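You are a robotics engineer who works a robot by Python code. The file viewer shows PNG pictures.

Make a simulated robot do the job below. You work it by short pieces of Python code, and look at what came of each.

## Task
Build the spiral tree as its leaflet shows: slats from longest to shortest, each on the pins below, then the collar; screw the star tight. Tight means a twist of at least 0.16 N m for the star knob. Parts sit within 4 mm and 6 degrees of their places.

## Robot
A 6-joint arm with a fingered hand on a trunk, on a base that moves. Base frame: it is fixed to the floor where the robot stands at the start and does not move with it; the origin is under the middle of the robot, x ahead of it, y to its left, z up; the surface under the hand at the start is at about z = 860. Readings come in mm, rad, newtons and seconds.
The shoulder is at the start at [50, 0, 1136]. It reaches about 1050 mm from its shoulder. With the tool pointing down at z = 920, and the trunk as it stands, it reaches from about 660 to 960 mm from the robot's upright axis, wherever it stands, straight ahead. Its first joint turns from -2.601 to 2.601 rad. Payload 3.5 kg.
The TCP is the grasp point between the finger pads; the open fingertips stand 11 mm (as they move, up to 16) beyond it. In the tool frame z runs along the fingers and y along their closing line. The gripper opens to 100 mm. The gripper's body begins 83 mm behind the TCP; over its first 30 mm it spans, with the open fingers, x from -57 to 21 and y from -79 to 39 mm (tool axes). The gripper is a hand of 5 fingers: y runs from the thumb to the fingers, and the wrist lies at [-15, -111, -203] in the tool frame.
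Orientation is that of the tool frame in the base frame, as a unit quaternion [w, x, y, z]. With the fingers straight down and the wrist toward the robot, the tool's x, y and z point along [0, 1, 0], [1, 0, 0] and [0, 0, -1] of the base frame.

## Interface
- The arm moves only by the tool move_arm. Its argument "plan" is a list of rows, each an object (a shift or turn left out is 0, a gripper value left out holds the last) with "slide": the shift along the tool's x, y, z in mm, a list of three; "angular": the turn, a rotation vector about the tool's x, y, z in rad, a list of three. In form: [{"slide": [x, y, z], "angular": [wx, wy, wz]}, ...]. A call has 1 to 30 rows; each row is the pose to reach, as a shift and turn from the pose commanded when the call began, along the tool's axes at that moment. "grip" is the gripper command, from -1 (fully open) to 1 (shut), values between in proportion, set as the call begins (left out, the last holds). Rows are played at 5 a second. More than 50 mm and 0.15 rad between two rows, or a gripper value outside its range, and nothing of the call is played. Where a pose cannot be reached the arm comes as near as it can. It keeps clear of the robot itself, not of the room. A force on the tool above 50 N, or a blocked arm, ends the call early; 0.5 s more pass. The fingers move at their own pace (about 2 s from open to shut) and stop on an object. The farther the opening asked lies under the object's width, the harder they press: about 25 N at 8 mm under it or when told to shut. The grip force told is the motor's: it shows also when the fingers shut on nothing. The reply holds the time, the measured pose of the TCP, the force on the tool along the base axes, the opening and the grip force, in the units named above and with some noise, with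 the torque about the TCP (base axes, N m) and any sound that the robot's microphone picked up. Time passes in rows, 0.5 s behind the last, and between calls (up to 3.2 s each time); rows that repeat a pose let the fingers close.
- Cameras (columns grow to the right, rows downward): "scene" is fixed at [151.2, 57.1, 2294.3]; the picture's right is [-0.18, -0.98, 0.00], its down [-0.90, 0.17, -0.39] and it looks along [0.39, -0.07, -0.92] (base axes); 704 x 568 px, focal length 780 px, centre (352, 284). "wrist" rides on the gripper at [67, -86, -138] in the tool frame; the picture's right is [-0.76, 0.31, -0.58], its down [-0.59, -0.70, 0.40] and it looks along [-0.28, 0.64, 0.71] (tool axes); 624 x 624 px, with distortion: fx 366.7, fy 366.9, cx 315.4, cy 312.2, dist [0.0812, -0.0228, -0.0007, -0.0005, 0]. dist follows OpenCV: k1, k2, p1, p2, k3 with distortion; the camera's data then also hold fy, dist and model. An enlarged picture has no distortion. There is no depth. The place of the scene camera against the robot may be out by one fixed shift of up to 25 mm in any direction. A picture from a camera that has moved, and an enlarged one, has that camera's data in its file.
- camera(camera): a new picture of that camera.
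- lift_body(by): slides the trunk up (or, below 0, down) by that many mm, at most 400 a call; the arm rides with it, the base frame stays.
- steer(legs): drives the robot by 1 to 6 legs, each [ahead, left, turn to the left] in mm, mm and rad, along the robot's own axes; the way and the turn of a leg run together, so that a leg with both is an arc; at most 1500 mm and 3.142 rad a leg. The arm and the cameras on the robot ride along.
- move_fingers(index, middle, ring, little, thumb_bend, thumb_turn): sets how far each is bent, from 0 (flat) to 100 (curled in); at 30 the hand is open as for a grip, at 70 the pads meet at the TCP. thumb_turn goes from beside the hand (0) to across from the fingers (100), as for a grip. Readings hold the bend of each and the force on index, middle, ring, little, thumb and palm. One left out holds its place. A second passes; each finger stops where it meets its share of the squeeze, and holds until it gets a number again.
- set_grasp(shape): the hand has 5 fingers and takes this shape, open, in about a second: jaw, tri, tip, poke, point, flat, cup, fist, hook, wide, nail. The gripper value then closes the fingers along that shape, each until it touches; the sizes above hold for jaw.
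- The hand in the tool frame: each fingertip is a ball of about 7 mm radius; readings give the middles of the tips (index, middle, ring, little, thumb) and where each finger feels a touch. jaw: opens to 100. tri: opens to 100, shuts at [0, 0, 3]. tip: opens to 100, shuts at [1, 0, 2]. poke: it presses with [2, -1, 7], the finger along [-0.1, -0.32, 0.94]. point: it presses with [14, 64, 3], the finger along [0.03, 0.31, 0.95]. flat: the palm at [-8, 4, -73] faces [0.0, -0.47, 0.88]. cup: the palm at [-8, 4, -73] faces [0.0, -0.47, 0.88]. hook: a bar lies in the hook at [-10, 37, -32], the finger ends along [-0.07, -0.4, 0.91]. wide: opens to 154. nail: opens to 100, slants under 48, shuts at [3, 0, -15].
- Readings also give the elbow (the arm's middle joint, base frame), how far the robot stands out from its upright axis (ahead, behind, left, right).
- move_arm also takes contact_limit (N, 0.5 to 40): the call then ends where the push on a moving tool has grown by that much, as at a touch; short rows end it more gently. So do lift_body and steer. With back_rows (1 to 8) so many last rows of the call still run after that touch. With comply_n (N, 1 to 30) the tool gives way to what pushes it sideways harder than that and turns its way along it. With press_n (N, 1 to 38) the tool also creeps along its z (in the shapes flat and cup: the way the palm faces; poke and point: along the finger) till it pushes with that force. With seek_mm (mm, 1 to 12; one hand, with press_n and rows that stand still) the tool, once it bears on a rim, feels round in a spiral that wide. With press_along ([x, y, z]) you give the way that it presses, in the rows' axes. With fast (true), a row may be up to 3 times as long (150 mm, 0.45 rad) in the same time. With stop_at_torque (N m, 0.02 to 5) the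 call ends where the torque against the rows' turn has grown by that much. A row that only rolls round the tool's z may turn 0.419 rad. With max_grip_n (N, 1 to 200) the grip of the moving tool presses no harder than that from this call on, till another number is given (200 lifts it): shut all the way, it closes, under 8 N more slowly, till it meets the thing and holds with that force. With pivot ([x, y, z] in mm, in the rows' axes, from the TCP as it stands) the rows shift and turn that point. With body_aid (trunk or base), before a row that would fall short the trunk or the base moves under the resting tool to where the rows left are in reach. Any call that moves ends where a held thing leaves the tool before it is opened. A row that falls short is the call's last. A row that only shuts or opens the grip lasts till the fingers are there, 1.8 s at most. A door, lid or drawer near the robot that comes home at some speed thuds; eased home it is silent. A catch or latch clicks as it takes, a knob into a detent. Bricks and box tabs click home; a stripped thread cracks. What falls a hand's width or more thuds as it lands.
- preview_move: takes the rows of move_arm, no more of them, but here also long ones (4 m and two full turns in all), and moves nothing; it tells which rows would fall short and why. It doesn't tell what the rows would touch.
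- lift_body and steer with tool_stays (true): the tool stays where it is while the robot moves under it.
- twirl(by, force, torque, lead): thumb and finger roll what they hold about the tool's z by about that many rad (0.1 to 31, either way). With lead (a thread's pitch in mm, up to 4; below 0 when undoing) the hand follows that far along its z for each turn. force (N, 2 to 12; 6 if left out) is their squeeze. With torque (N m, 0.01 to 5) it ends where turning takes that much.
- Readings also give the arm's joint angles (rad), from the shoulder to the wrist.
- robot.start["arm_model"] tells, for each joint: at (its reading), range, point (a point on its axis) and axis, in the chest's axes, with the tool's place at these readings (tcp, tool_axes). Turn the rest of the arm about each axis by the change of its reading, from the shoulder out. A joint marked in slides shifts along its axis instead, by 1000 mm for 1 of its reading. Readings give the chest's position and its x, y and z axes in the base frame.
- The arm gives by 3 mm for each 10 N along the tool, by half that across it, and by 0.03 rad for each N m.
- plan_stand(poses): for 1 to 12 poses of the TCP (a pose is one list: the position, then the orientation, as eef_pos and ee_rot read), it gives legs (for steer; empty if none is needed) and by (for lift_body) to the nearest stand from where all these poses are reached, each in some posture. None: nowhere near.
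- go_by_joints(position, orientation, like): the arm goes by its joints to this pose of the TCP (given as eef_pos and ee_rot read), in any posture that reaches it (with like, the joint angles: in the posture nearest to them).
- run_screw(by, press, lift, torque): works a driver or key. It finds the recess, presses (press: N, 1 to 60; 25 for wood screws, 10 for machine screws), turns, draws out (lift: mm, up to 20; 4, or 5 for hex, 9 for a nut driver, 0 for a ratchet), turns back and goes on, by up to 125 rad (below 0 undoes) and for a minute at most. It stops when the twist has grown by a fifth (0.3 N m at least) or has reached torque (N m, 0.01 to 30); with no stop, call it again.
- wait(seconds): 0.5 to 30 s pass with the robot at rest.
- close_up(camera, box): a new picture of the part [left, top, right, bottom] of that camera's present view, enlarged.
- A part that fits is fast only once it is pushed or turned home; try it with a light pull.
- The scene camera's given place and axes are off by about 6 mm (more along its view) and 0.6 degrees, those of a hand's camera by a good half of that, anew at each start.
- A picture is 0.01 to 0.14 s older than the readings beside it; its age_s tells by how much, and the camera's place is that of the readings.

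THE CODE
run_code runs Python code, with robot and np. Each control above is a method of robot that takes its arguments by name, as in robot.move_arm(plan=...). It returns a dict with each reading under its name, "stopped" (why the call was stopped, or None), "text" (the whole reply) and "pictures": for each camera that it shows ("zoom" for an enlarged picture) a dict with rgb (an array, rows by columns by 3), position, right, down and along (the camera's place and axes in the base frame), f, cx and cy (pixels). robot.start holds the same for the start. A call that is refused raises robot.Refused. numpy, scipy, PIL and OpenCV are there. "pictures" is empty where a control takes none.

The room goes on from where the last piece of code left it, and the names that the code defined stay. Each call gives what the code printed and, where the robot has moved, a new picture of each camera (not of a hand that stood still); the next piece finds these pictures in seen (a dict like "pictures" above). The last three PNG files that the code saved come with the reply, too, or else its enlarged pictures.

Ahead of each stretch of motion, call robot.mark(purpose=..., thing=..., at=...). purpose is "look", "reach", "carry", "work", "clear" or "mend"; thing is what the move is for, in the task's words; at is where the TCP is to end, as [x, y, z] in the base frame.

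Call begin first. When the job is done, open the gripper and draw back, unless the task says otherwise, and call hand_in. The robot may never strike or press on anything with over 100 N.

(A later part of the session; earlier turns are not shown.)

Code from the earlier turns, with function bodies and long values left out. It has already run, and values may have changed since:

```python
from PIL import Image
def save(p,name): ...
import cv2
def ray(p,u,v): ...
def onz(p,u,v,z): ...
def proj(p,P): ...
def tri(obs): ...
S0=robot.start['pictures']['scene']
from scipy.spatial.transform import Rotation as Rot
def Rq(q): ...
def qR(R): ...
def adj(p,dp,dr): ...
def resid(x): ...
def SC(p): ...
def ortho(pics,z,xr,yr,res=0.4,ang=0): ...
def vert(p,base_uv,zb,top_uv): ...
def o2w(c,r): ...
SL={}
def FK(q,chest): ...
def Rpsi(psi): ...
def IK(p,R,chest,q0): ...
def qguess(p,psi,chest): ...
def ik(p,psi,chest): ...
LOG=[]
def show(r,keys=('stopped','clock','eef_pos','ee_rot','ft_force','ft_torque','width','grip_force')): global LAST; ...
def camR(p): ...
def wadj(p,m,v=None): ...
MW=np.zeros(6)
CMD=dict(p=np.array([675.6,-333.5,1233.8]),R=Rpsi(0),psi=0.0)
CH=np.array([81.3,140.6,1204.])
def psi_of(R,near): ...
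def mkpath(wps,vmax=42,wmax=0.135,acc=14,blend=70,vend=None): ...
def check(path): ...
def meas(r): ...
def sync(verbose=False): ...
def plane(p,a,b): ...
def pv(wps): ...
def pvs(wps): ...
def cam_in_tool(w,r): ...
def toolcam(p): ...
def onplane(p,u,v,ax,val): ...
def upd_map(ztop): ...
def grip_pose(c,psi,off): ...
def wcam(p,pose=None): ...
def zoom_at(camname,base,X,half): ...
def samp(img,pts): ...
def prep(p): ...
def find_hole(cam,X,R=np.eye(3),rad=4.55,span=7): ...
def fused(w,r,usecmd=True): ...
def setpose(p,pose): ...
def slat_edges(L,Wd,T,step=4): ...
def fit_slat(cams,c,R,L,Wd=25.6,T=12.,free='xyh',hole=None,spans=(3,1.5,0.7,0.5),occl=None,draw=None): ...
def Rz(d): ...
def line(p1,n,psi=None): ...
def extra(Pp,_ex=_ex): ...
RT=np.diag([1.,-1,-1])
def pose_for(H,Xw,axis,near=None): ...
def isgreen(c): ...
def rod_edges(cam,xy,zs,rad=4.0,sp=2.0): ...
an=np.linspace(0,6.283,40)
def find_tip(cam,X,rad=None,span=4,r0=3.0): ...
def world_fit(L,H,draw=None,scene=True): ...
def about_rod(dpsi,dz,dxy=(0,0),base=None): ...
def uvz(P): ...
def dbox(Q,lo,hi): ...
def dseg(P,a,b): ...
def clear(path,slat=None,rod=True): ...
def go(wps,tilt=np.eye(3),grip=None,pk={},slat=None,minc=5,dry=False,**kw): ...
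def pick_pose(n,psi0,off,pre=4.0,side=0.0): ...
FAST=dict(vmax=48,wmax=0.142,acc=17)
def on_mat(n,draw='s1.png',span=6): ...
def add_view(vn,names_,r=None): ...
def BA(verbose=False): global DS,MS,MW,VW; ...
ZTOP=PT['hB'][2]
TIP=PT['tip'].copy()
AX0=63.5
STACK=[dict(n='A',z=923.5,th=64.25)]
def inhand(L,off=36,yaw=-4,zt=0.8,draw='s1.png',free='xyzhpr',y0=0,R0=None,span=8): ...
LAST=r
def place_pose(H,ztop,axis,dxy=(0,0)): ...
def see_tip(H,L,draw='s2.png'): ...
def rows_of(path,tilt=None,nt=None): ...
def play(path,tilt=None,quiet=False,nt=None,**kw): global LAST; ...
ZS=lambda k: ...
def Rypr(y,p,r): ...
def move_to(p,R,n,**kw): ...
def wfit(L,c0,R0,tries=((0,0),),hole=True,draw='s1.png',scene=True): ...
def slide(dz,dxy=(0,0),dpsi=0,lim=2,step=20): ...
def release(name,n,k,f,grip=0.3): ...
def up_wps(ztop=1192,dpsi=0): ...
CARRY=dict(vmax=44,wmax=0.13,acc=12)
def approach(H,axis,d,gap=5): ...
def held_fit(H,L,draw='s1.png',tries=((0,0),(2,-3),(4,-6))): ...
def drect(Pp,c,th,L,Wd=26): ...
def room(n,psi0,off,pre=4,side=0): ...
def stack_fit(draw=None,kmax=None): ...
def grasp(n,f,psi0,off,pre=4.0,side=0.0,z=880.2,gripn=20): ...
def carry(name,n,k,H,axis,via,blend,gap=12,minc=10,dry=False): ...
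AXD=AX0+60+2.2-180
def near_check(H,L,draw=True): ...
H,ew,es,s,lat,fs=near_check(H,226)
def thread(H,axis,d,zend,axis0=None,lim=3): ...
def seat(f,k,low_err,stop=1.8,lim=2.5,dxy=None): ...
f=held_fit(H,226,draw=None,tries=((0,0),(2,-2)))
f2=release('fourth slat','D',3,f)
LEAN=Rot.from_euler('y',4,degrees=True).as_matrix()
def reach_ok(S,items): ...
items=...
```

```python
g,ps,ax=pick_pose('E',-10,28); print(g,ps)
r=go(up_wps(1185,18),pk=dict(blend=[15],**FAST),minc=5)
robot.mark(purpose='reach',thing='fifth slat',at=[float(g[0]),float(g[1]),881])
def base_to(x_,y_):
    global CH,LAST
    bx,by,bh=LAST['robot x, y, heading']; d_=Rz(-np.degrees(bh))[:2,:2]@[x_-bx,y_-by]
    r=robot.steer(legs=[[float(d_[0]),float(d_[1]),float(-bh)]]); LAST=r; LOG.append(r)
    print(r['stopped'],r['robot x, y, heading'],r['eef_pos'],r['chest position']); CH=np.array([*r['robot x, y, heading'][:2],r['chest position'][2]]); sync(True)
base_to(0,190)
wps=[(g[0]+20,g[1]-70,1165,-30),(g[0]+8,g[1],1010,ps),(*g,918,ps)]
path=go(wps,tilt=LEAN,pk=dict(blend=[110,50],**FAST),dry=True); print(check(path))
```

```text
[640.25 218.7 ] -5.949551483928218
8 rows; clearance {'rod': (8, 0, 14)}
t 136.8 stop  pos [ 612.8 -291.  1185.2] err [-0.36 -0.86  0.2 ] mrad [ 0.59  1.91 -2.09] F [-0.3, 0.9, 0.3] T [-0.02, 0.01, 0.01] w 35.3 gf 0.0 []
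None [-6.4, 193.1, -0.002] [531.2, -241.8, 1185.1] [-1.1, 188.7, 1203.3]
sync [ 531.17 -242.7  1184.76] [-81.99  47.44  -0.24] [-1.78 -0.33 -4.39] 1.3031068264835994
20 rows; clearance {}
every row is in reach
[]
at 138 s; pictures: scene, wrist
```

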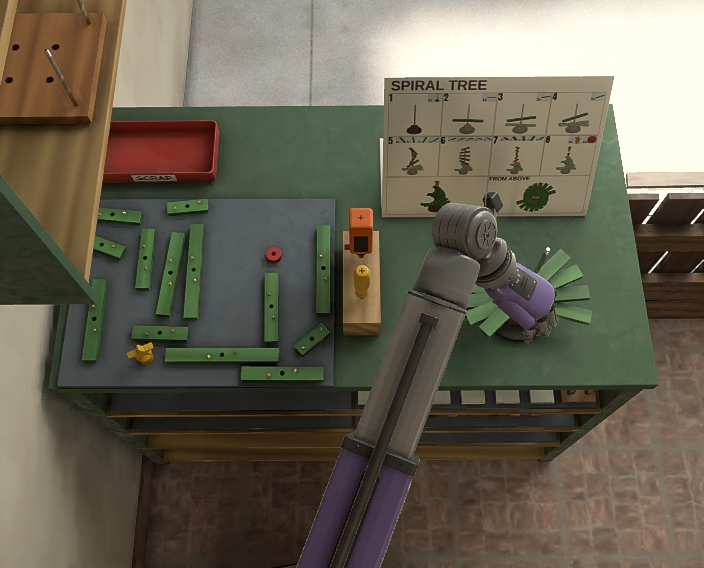

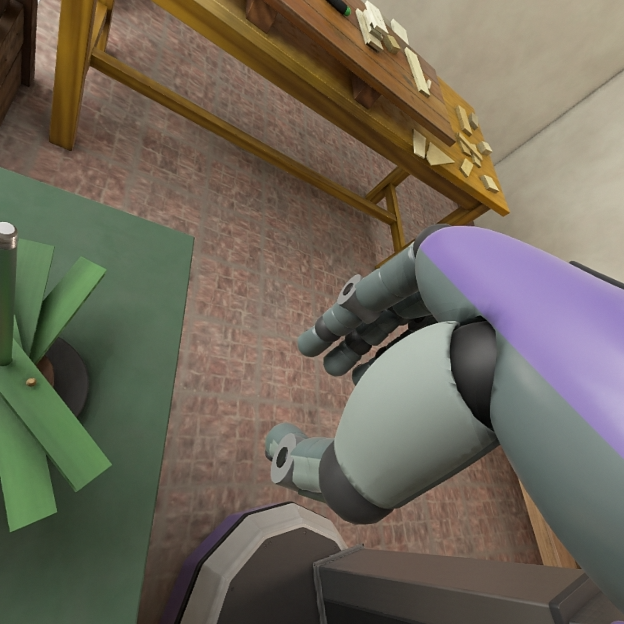

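```python
sync(True); CH=np.array([-2,190,1204.])
r=go(wps,tilt=LEAN,pk=dict(blend=[110,50],**FAST)); print(r['robot x, y, heading'],r['chest position'],r['fingertips']); sync(True)
f=on_mat('E'); fJ=on_mat('J',None); stack_fit('s2.png')
```

```text
sync [ 531.17 -242.7  1184.76] [0. 0. 0.] [0. 0. 0.] 1.3031068264835994
20 rows; clearance {}
t 142.6 stop  pos [638.7 220.9 916.5] err [-1.55  2.2  -1.5 ] mrad [-4.63  0.97  1.96] F [1.2, 0.2, 0.7] T [0.0, 0.03, 0.01] w 35.3 gf 0.0 []
[-6.2, 193.0, -0.002] [-0.9, 189.6, 1203.7] [[5.0, 24.8, 3.8], [-11.3, 23.6, 2.9], [-26.7, 24.6, -0.2], [-41.6, 25.4, -11.0], [0.2, -24.5, 1.6]]
sync [640.64 218.98 917.47] [ 0.38  0.28 -0.53] [-0.06 -0.09  0.09] 1.2313420467411333
E moved [-0.06 -0.65] -0.12 hole r 4.58 e 0.02 [121, 43] rms 0.13 free z, L: 881.39 214.9
J moved [-0.39 -1.4 ] -0.12 hole r 4.92 e 0.04 [47, 38] rms 0.41 free z, L: 877.96 155.9
heading errors [0.4, 1.3, 0.3, 0.4] top slat off [0.41 0.12] rod tip [0.05 0.11]
at 143 s; pictures: scene, wrist, s1.png, s2.png
```

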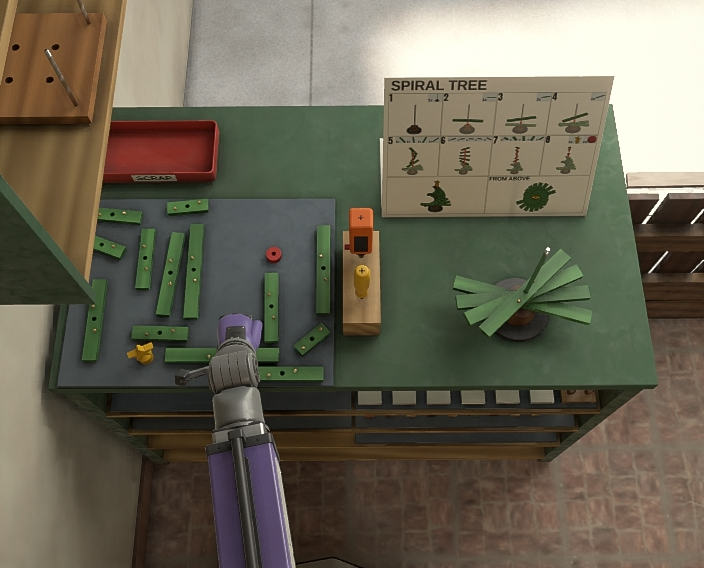

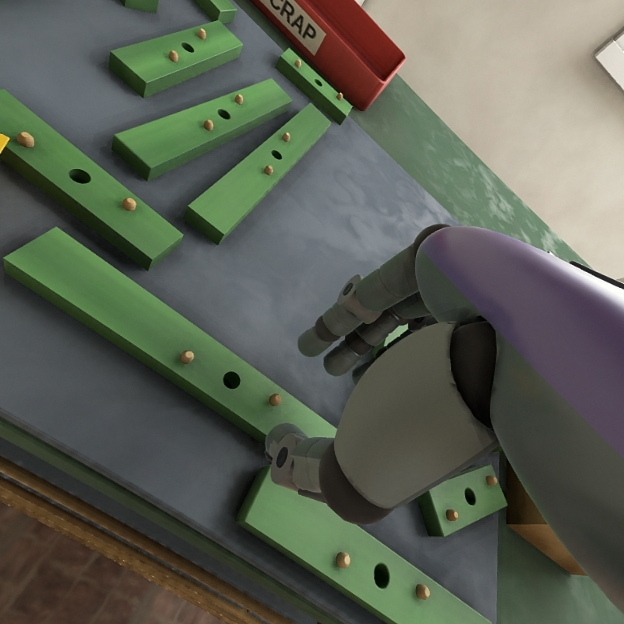

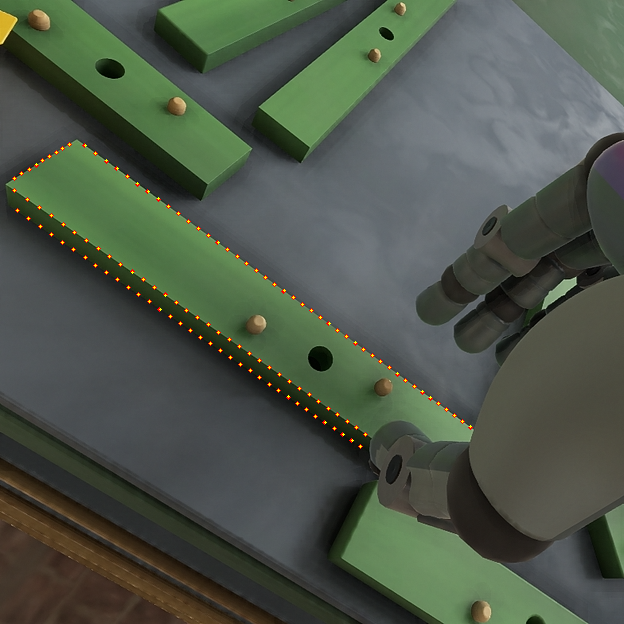

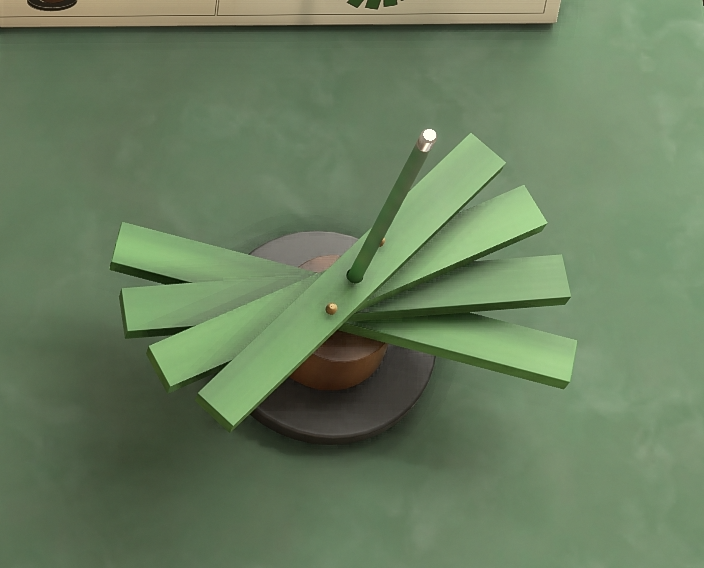

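```python
def grasp(n,f,psi0,off,pre=4.0,side=0.0,z=880.4,gripn=20,tilt=LEAN):
    SL[n]['c']=f['c'][:2].copy(); SL[n]['th']=f['th']
    g,ps,ax=pick_pose(n,psi0,off,pre,side); z0=CMD['p'][2]
    path=np.array([[*(CMD['p'][:2]*0.3+g*0.7),z0-5,CMD['psi']*.3+ps*.7]]+[[*g,zz,ps] for zz in (z0-12,z+19,z+14,z+9.5,z+6,z+3.3,z+1.5,z+0.5,z)])
    r=play(path,tilt=tilt,nt=2,contact_limit=2.5)
    if r['stopped'] and CMD['p'][2]>z+3: print(r['text']); raise RuntimeError('touched early')
    print(r['finger forces'])
    r=play(line(CMD['p'],8),grip=1,max_grip_n=gripn); print(r['finger forces'],r['fingertips'])
    return dict(c=tilt.T@[off,0.8,0.2],R=tilt.T@RT@Rz(-5.5))
def inhand(L,H0,draw='s1.png',span=5):
    w=robot.camera(camera='wrist')['pictures']['wrist']; b=toolcam(w)
    X=H0['c']; zh=toolcam(zoom_at('wrist',b,X,60))
    uv,rr,Xh,e=find_hole(zh,X,H0['R'],span=span,rad=4.65)
    zf=toolcam(robot.close_up(camera='wrist',box=[0,90,470,560] if L>150 else [60,170,440,550])['pictures']['zoom'])
    best=None
    for y in (0,-2.5,2.5):
        f=fit_slat([zf,zh],Xh,H0['R']@Rz(y),L,26,12,free='hp',hole=[(zh,uv)],spans=(3,2,1))
        f=fit_slat([zf,zh],f['c'],f['R'],L,26,12,free='xyzhpr',hole=[(zh,uv)],spans=(1.5,0.7,0.5))
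        if best is None or sum(f['n'])-100*f['rms']>sum(best['n'])-100*best['rms']: best=f
    f=fit_slat([zf,zh],best['c'],best['R'],L,26,12,free='xyzhpr',hole=[(zh,uv)],spans=(0.7,0.5),draw=draw)
    f['uv']=uv; f['zh']=zh; f['rr']=rr; f['w']=w; f['e']=e
    f['eul']=Rot.from_matrix(RT.T@f['R']).as_euler('ZYX',degrees=True)
    print('in hand',f['c'],'ypr',f['eul'],'n',f['n'],'rms %.2f'%f['rms'],'hole r %.2f e %.2f'%(rr,e),'sd',np.array(list(f['sd'].values())))
    return f
def near_check(H,L,draw=True):
    H=inhand(L,dict(c=H['c']+[0,-0.7,0.3],R=H['R']),span=4,draw='s1.png' if draw else None)
    pose=(CMD['p'].copy(),CMD['R'].copy()); cb=wadj(setpose(dict(H['w']),pose),MW)
    zt=wadj(setpose(zoom_at('wrist',cb,TIP-[0,0,30],52),pose),MW)
    e,s=rod_edges(zt,TIP[:2],np.arange(max(TIP[2]-62,ZS(len(STACK)-1)+4),TIP[2]-9,2.),sp=2.5); good=np.abs(e[:,2]-7.93)<0.25 if len(e) else np.zeros(0,bool)
    lat=np.median(e[good,1]) if good.sum()>1 else np.nan
    cw_=pose[0]+pose[1]@H['c']; Rw=pose[1]@H['R']; ew=(cw_-TIP)[:2]
    zs=SC(zoom_at('scene',SC(S0),cw_,int(max(50,L*0.42)))); fs=fit_slat([zs],cw_,Rw,L,26,12,free='xyh',draw='s2.png' if draw else None); es=(fs['c']-TIP)[:2]
    print('hole-rod: commanded frame',ew,'side by wrist %.2f (rod %.2f)'%(ew@s[:2]-lat,lat),'| scene',es,'side %.2f'%(es@s[:2]),fs['n'],'heading',round(fs['th'],2),Rot.from_matrix(Rw).as_euler('ZYX',degrees=True),'s',s[:2])
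    return H,ew,es,s[:2],lat,fs
H=grasp('E',f,-10,27.3,pre=4,side=1.5)
H=inhand(214,H)
```

```text
t 146.1 stop stopped in row 10: the force on the tool changed by as much  pos [641.4 219.3 881.7] err [-0.34  0.71  1.3 ] mrad [-4.58  1.02  2.58] F [-0.4, 0.6, 2.2] T [-0.01, -0.07, 0.01] w 33.8 gf 0.1 []
[0.1, 2.6, 0.1, 0.0, 0.0, 0.0]
t 148.4 stop  pos [641.1 219.4 881.8] err [-0.43  0.54  0.19] mrad [-3.23 -3.5   6.83] F [-0.7, 0.4, 2.3] T [0.0, -0.04, 0.07] w 15.5 gf 19.8 []
[10.8, 4.6, 4.2, 0.1, 19.9, 0.0] [[4.8, 16.4, 3.7], [-11.0, 15.2, 2.5], [-28.1, 12.0, 0.3], [-41.5, 11.5, -10.4], [0.8, -19.7, 2.7]]
in hand [27.31  1.64  1.9 ] ypr [-8.02  3.63  0.1 ] n [130, 32] rms 0.13 hole r 4.56 e 0.01 sd [0.05 0.06 0.11 0.09 0.12 0.3 ]
at 148 s; pictures: scene, wrist, s1.png
```

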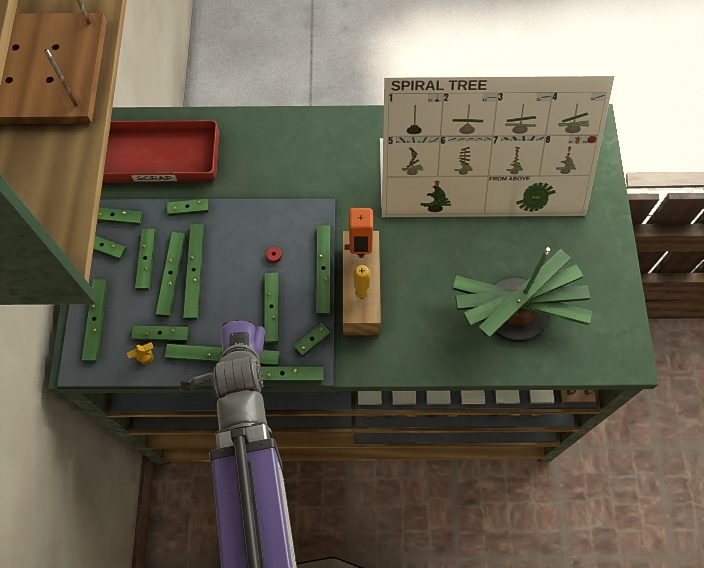

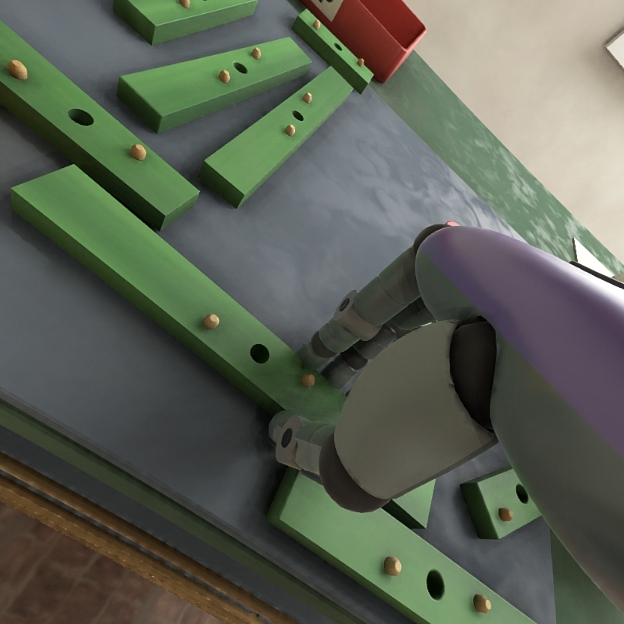

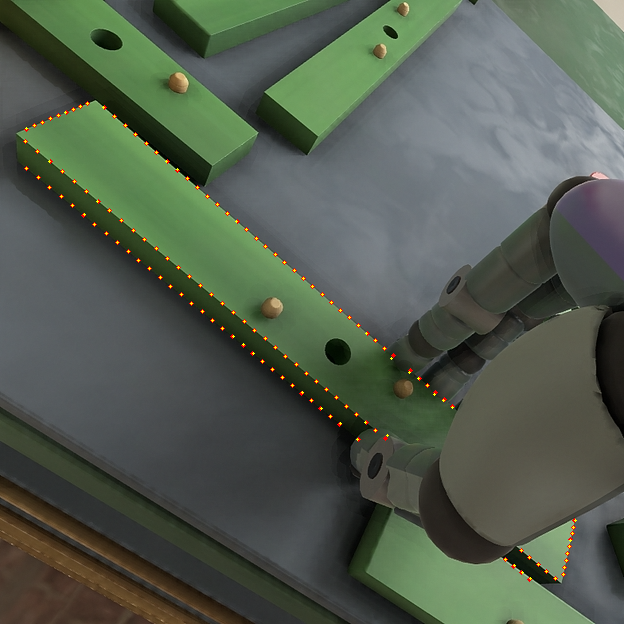

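```python
c=CMD['p'].copy(); AXE=AX0+80-180+0.2
via=[(c[0]+3,c[1],945,CMD['psi']),(672,190,1080,-22),(660,30,1190,-60)]
r=carry('fifth slat','E',4,H,AXE,via,[30,80,110])
H,ew,es,s,lat,fs=near_check(H,214)
```

```text
22 {'star': (6, 1, 58), 'rod': (46, 18, 59)}
Traceback (most recent call last):
  File "code71", line 4, in <module>
    r=carry('fifth slat','E',4,H,AXE,via,[30,80,110])
  File "code64", line 9, in carry
    if not t.startswith('every') or len(path)>30 or min([v[0] for v in cl.values()]+[99])<minc: raise RuntimeError(t)
                                                                                                ^^^^^^^^^^^^^^^^^^^^^
RuntimeError: every row is in reach
at 148 s; pictures: scene, wrist
```

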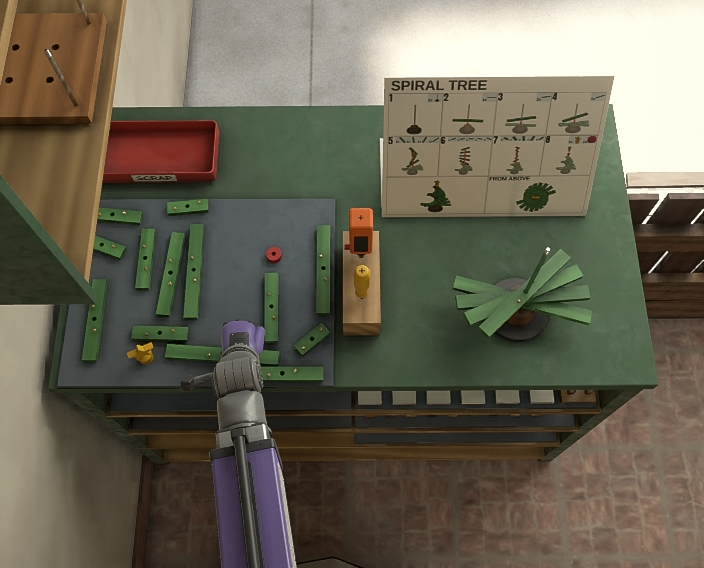

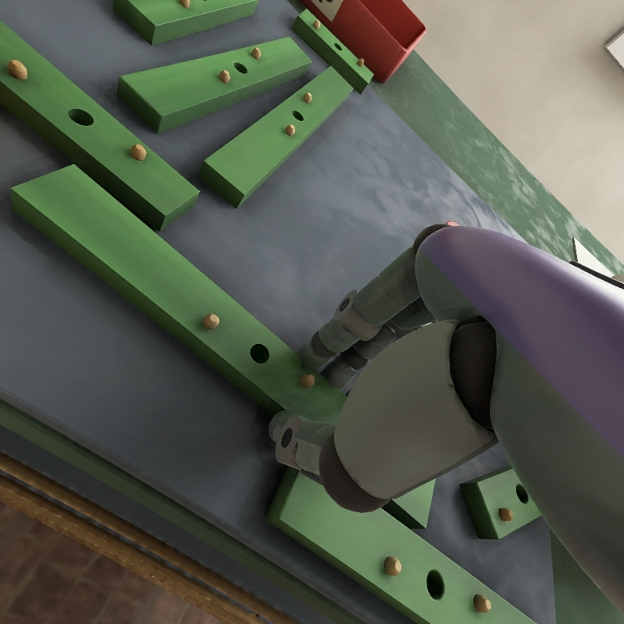

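```python
via=[(c[0]+2,c[1]-9,945,CMD['psi']),(672,185,1080,-22),(660,30,1190,-60)]
r=carry('fifth slat','E',4,H,AXE,via,[30,80,110],minc=6)
H,ew,es,s,lat,fs=near_check(H,214)
```

```text
22 {'star': (7, 0, 59), 'rod': (46, 18, 59)}
t 153.9 stop  pos [ 618.9 -312.7 1164.8] err [0.8  0.85 0.01] mrad [-0.05  5.32 -1.65] F [-0.6, -1.2, -0.5] T [-0.01, 0.02, 0.03] w 15.3 gf 20.1 []
[10.4, 3.7, 4.7, 0.0, 19.0, 0.0] [[6.4, 15.7, 4.3], [-10.7, 14.0, 4.5], [-26.8, 12.4, 1.8], [-41.5, 11.5, -10.4], [0.0, -21.3, 3.0]]
in hand [27.32 -0.56  2.86] ypr [-5.3   4.7  -0.81] n [123, 34] rms 0.12 hole r 4.57 e 0.03 sd [0.05 0.07 0.12 0.1  0.14 0.3 ]
hole-rod: commanded frame [1.19 2.1 ] side by wrist -0.41 (rod -0.35) | scene [1.03 1.12] side -0.15 [88] heading -33.78 [-33.58   1.36  -0.76] s [ 0.67 -0.74]
at 154 s; pictures: scene, wrist, s1.png, s2.png
```

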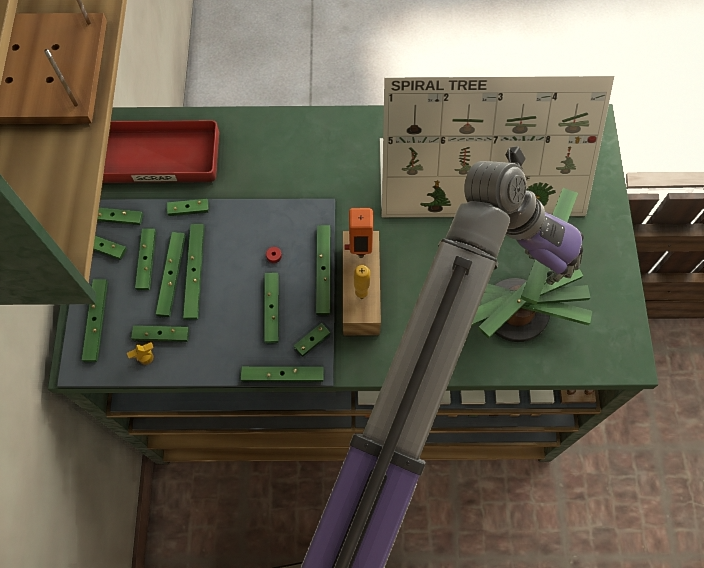

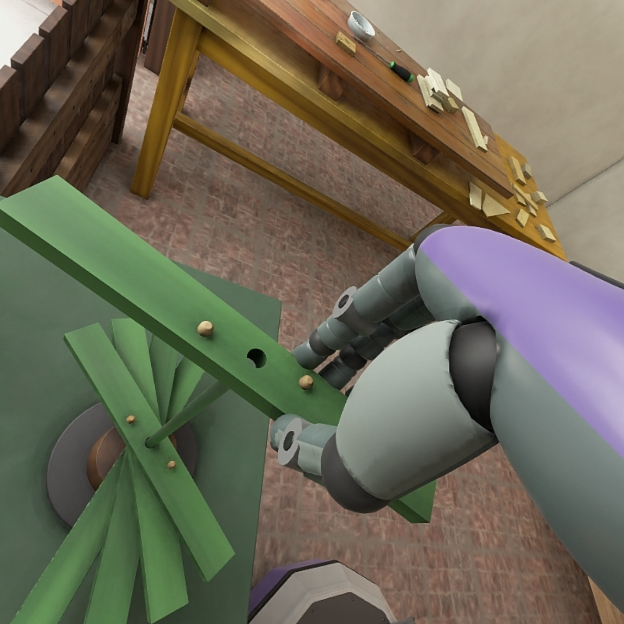

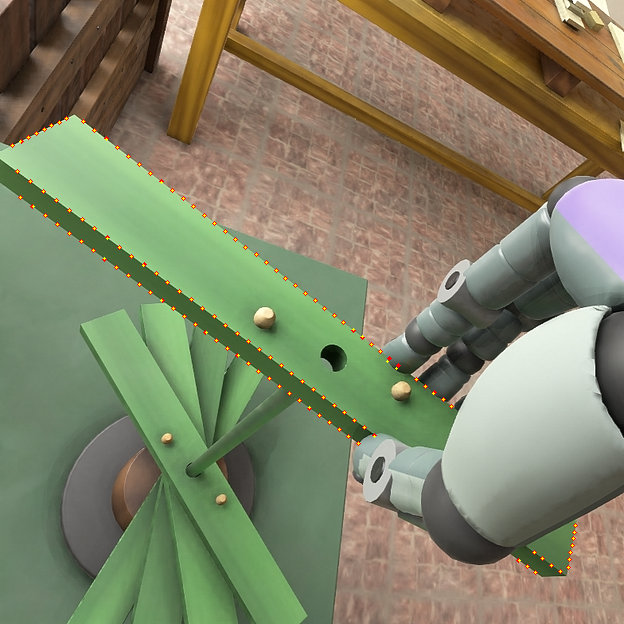

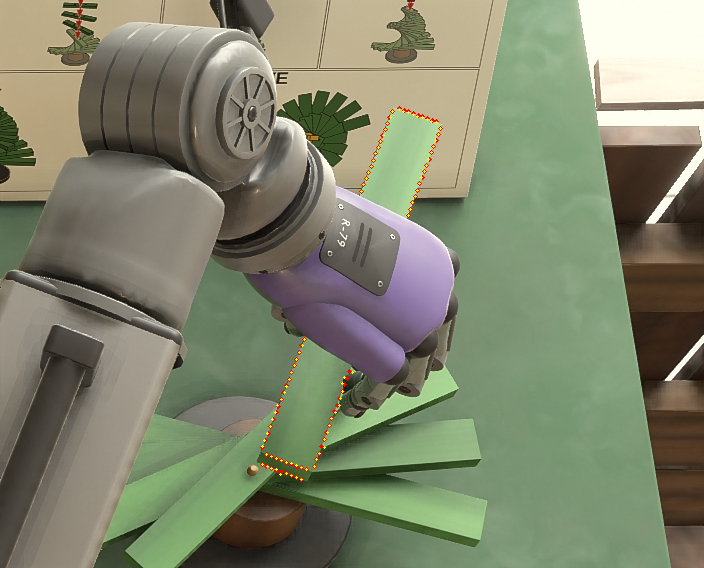

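```python
SV=np.array([0.773,-0.634]); SX=np.array([0.634,0.773])
def best_d(ew,es,s,lat,nscene=99):
    A=[[1/0.6,0],[0,1/0.6]]; b=[0.2/0.6,0.3/0.6]
    if not np.isnan(lat): A.append(s/0.25); b.append(lat/0.25)
    if nscene>=25: A+=[SX/0.3,SV/0.55]; b+=[(ew-es)@SX/0.3,(ew-es)@SV/0.55]
    d=np.linalg.lstsq(np.array(A),np.array(b),rcond=None)[0]; print('d',d,'true offset',ew-d); return d
d=best_d(ew,es,s,lat,fs['n'][0])
r=thread(H,AXE,d,ZS(4)+10)
f=held_fit(H,214)
```

```text
d [0.29 0.75] true offset [0.91 1.35]
{}
t 156.5 stop stopped in row 10: the force on the tool changed by as much  pos [ 618.  -313.1 1140.5] err [  0.2    0.66 158.29] mrad [ 1.97  2.07 -3.33] F [-0.8, 1.3, -1.8] T [-0.02, 0.03, -0.02] w 15.2 gf 20.5 []
wrist [  -0.46   -0.78 1141.64] [-38.33  -2.23   1.19] [129, 39] 0.06
scene: [  -0.85   -0.11 1141.64] -38.53 [87]
rod side nan [ 0.65 -0.76]
at 157 s; pictures: scene, wrist, s1.png
```

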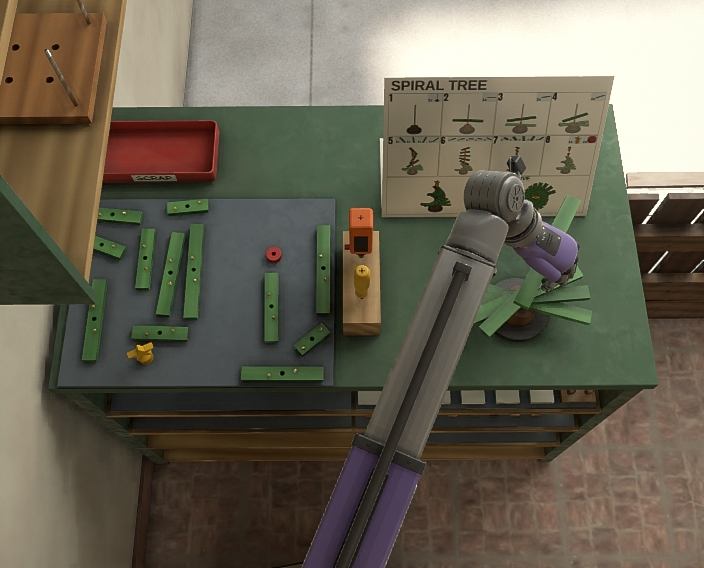

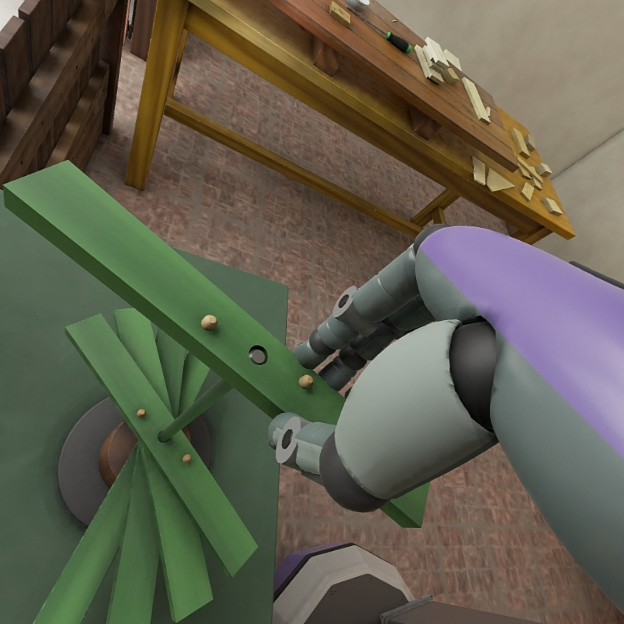

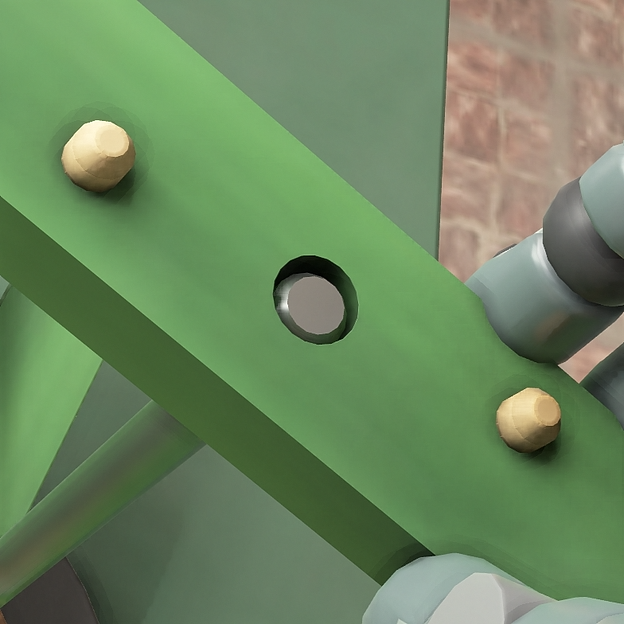

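```python
print(LAST['finger forces'],LAST['fingertips'],CMD['p'])
def tip_in_hole(H,L):
    H=inhand(L,H,span=4,draw=None); pose=(CMD['p'].copy(),CMD['R'].copy()); zh=wadj(setpose(dict(H['zh']),pose),MW) 
    zh.pop('raw',None)
    cw_=pose[0]+pose[1]@H['c']; Rw=pose[1]@H['R']
    e,s=rod_edges(zh,TIP[:2],np.arange(TIP[2]-62,TIP[2]-24,2.),sp=2.5); good=np.abs(e[:,2]-7.93)<0.25; lat=np.median(e[good,1]) if good.sum()>1 else np.nan
    # the flat top, dark or bright: strongest ring of radius 3
    g_=np.arange(-2.2,2.21,0.08); ca,cb=np.meshgrid(g_,g_); a_=np.linspace(0,2*np.pi,48,endpoint=False); img=prep(zh)
    def ring(r_):
        Pw=np.stack([TIP[0]+ca[...,None]+r_*np.cos(a_),TIP[1]+cb[...,None]+r_*np.sin(a_),np.full(ca.shape+(48,),TIP[2])],-1)
        return samp(img,proj(zh,Pw.reshape(-1,3)).reshape(ca.shape+(48,2)))[...,2]
    sc=np.clip(ring(2.85)-ring(3.15),-1,1.5).mean(-1); i,j=np.unravel_index(np.argmax(sc),sc.shape); t=TIP+[g_[j],g_[i],0]
    im=zh['rgb'].copy()
    for uv in proj(zh,t+np.stack([3*np.cos(an),3*np.sin(an),0*an],1)): cv2.circle(im,tuple(np.round(uv).astype(int)),1,(255,0,0),-1)
    Image.fromarray(cv2.resize(im[162:462,162:462],None,fx=2,fy=2,interpolation=cv2.INTER_CUBIC)).save('s1.png')
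    bot=cw_-12*Rw[:,2]; zs=SC(zoom_at('scene',SC(S0),cw_,int(max(50,L*0.42)))); fs=fit_slat([zs],cw_,Rw,L,26,12,free='xyh')
    print('tip seen',(t-TIP)[:2],'side %.2f rod %.2f'%((t-TIP)@s,lat),'top-tip',cw_-t,'bottom-tip',bot-t,'ypr',Rot.from_matrix(Rw).as_euler('ZYX',degrees=True),'scene top-rod',(fs['c']-TIP)[:2],fs['n'],'s',s[:2])
    return H,(t-TIP)[:2],(cw_-TIP)[:2],(fs['c']-TIP)[:2],s[:2],lat
Hn=dict(c=CMD['R'].T@(f['c']-CMD['p']),R=CMD['R'].T@f['R'])
Hn,dt,ew,es,s,lat=tip_in_hole(Hn,214)
```

```text
[10.9, 3.3, 5.0, 0.0, 19.0, 0.0] [[6.4, 15.7, 4.3], [-10.7, 14.0, 4.5], [-27.1, 11.1, -0.7], [-41.5, 11.5, -10.4], [0.8, -22.0, 3.2]] [ 617.3  -314.09 1141.3 ]
in hand [27.61  0.55  1.77] ypr [-7.19  1.97 -0.01] n [129, 32] rms 0.13 hole r 4.57 e 0.00 sd [0.05 0.06 0.11 0.09 0.13 0.3 ]
tip seen [-0.92 -0.52] side -0.20 rod -0.13 top-tip [ 0.3  -0.12  1.2 ] bottom-tip [  0.86  -0.23 -10.78] ypr [-38.25  -2.38   1.24] scene top-rod [-0.8  -0.15] [88] s [ 0.65 -0.76]
at 157 s; pictures: s1.png
```

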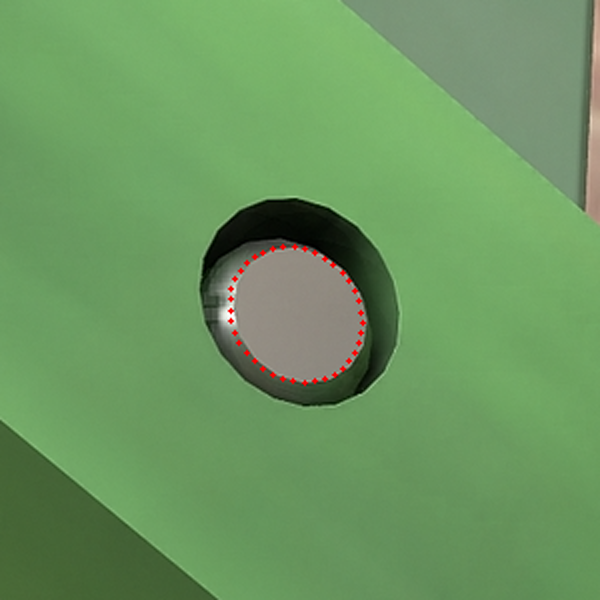

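```python
d=best_d(ew,es,s,lat); H=Hn
path=[]
for z in (TIP[2]+2.2,TIP[2]+2.2,TIP[2]+1.3,TIP[2]+0.3,TIP[2]-1,TIP[2]-3,TIP[2]-6):
    p,ps,tl=place_pose(H,z,AXE-0.7,d); path.append(np.r_[p,ps])
print(np.array(path)-np.r_[CMD['p'],CMD['psi']])
r=play(np.array(path),tilt=tl,nt=2,contact_limit=3.5)
f=held_fit(H,214)
```

```text
d [-0.11 -0.06] true offset [-0.51 -0.59]
[[ 0.21  0.07  2.33  1.22]
 [ 0.21  0.07  2.33  1.22]
 [ 0.21  0.07  1.43  1.22]
 [ 0.21  0.07  0.43  1.22]
 [ 0.21  0.07 -0.87  1.22]
 [ 0.21  0.07 -2.87  1.22]
 [ 0.21  0.07 -5.87  1.22]]
t 158.7 stop stopped in row 7: the force on the tool changed by as much a pos [ 619.4 -313.3 1138.9] err [1.89 0.72 3.47] mrad [-0.9  -2.86  0.35] F [0.5, 0.1, 1.5] T [0.03, -0.05, 0.0] w 15.7 gf 20.3 []
wrist [  -0.82    1.56 1142.77] [-32.98 -11.6    4.6 ] [111, 42] 0.11
scene: [  -1.54    1.15 1142.77] -32.96 [121]
rod side nan [ 0.61 -0.79]
at 159 s; pictures: scene, wrist, s1.png
```

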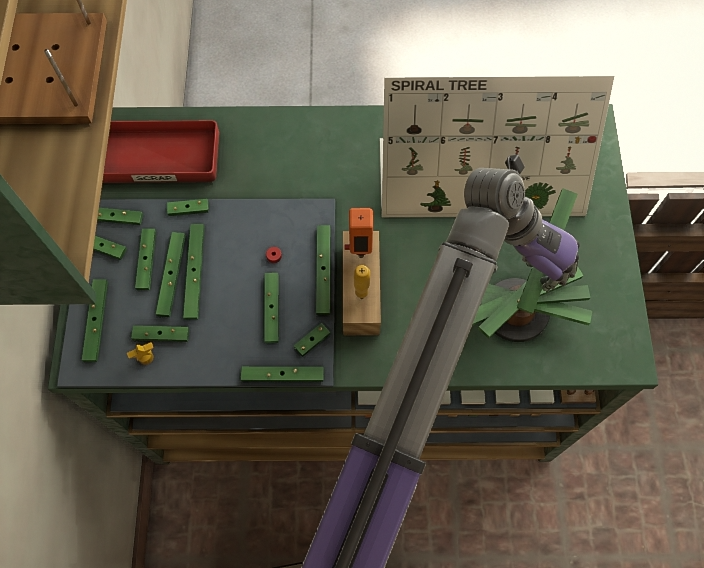

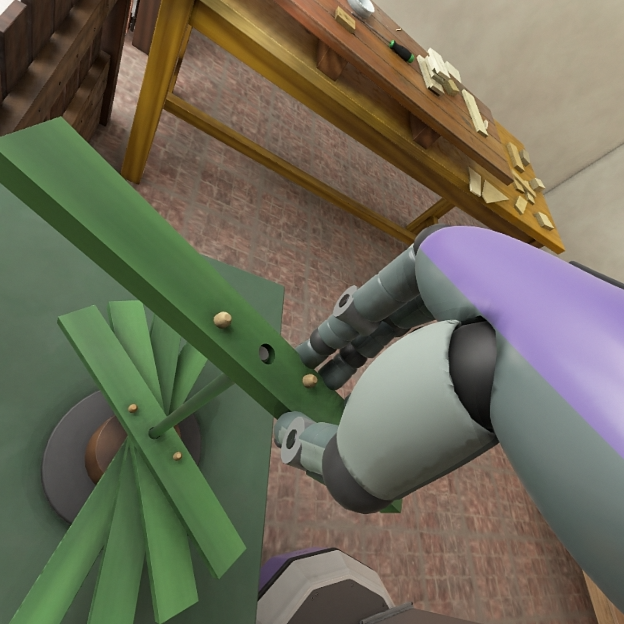

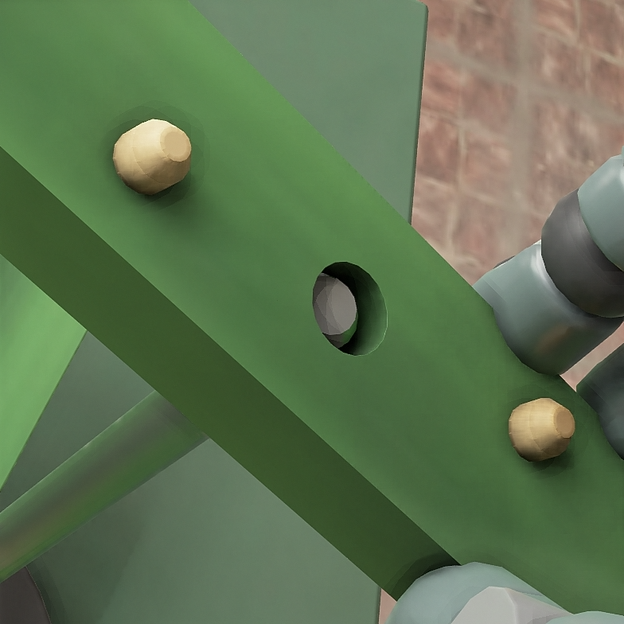

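```python
print(LAST['finger forces'],LAST['fingertips'])
robot.mark(purpose='mend',thing='fifth slat, lift off and grip anew',at=[745,216,881])
c=CMD['p'].copy()
r=play(np.array([[*(c+[0,0,dz]),CMD['psi']] for dz in(2,4.5,8,12,17,24,32)]),contact_limit=4); print(r['finger forces'],r['fingertips'])
Hn=dict(c=np.array([27.,0.5,-2.5]),R=RT@Rypr(-4,-8,3)); H=inhand(214,Hn)
```

```text
[12.1, 5.0, 2.0, 0.1, 19.0, 0.0] [[6.5, 16.4, 4.1], [-11.1, 16.2, 3.9], [-26.7, 8.2, -0.8], [-41.5, 11.5, -10.4], [-1.1, -18.6, 2.7]]
t 160.9 stop  pos [ 618.5 -314.3 1169.1] err [ 0.76 -0.68 -0.93] mrad [-0.46 -0.96  0.23] F [-0.1, 0.4, -0.1] T [0.01, 0.02, 0.01] w 15.4 gf 19.8 []
[11.8, 5.2, 1.2, 0.1, 17.8, 0.0] [[6.5, 16.4, 4.1], [-10.6, 15.1, 4.2], [-26.7, 8.2, -0.8], [-41.5, 11.5, -10.4], [-0.3, -18.8, 3.3]]
in hand [26.93  0.68 -2.88] ypr [-5.08 -8.29  4.19] n [115, 35] rms 0.13 hole r 4.51 e 0.03 sd [0.05 0.07 0.12 0.14 0.18 0.27]
at 161 s; pictures: scene, wrist, s1.png
```

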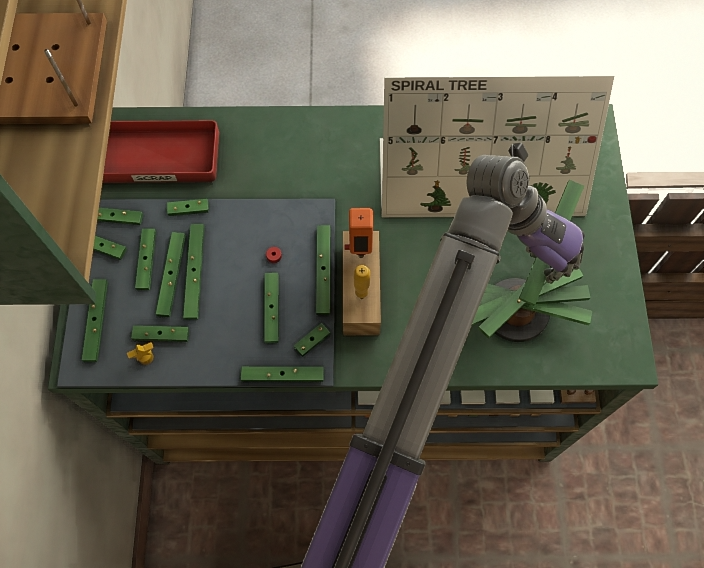

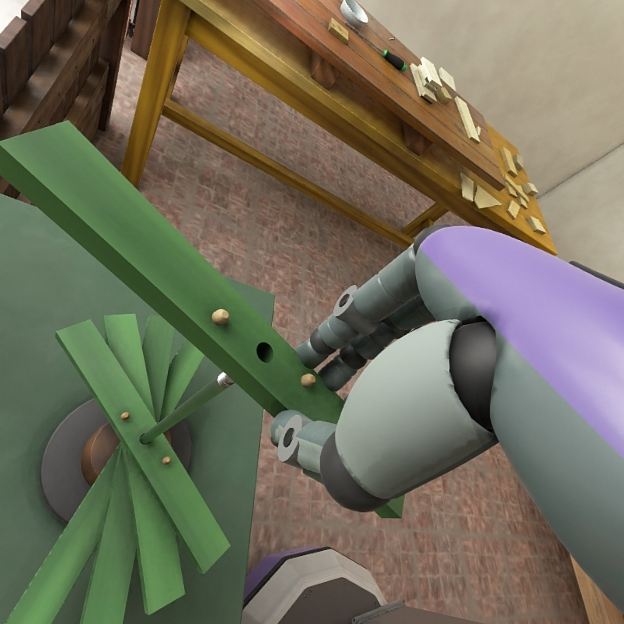

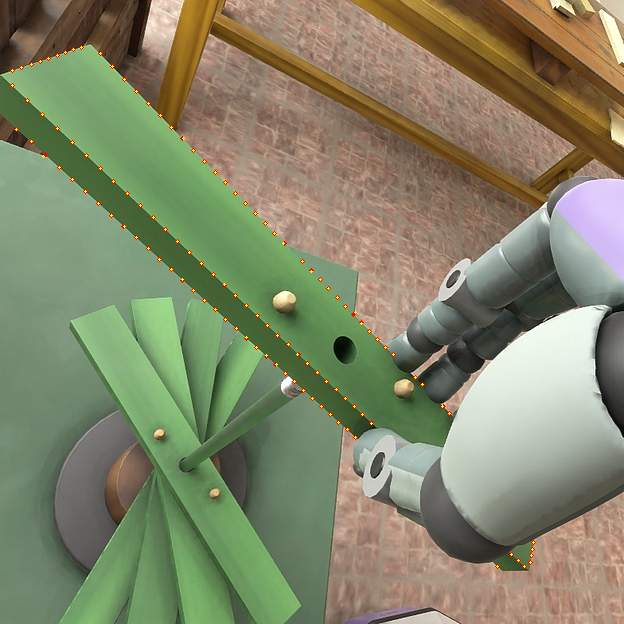

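```python
cb=wadj(setpose(dict(H['w']),(CMD['p'],CMD['R'])),MW); zt=zoom_at('wrist',cb,TIP-[0,0,8],26); save(zt,'s2.png')
Xn=np.array([790,208.]); p,ps,tl=pose_for(H,[*Xn,ZTOP+12],-10.,-96); print(p,ps)
wps=[(CMD['p'][0]+10,CMD['p'][1]+30,1185,CMD['psi']),(720,70,1175,-100),(p[0],p[1]-12,985,ps),(*p,ps)]
r=go(wps,tilt=tl,pk=dict(blend=[30,110,50],**CARRY),slat=(27,214),minc=3)
r=play(np.array([[*(p-[0,0,dz]),ps] for dz in(3,6,8.5,10.3,11.5,12.3)]),contact_limit=2.5)
r=play(line(CMD['p'],5),grip=0.3)
SL['E']['c']=Xn; SL['E']['th']=-10.
f=on_mat('E',span=7)
```

```text
[763.11 211.09 894.26] -94.96610318130932
20 rows; clearance {'cab': (29, 13, 19), 'rod': (10, 0, 60)}
t 165.9 stop  pos [762.7 210.8 895. ] err [-0.41 -0.29  0.74] mrad [-0.37  3.15  0.87] F [-0.4, 0.6, -0.9] T [-0.02, -0.02, -0.01] w 15.2 gf 20.3 []
t 167.4 stop  pos [763.  210.5 882.9] err [-0.11 -0.59  0.94] mrad [-0.37  3.15  0.87] F [-0.7, 0.9, 1.3] T [0.04, 0.05, -0.01] w 15.2 gf 20.1 []
t 169.7 stop  pos [762.9 210.6 883.2] err [-0.21 -0.49  1.24] mrad [ 1.47  3.01 -1.27] F [-0.7, -0.3, 0.7] T [0.0, -0.01, 0.0] w 33.5 gf 0.0 []
E moved [0.05 0.95] 1.94 hole r 4.53 e 0.02 [111, 35] rms 0.29 free z, L: 880.3 214.5
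at 170 s; pictures: scene, wrist, s2.png, s1.png
```

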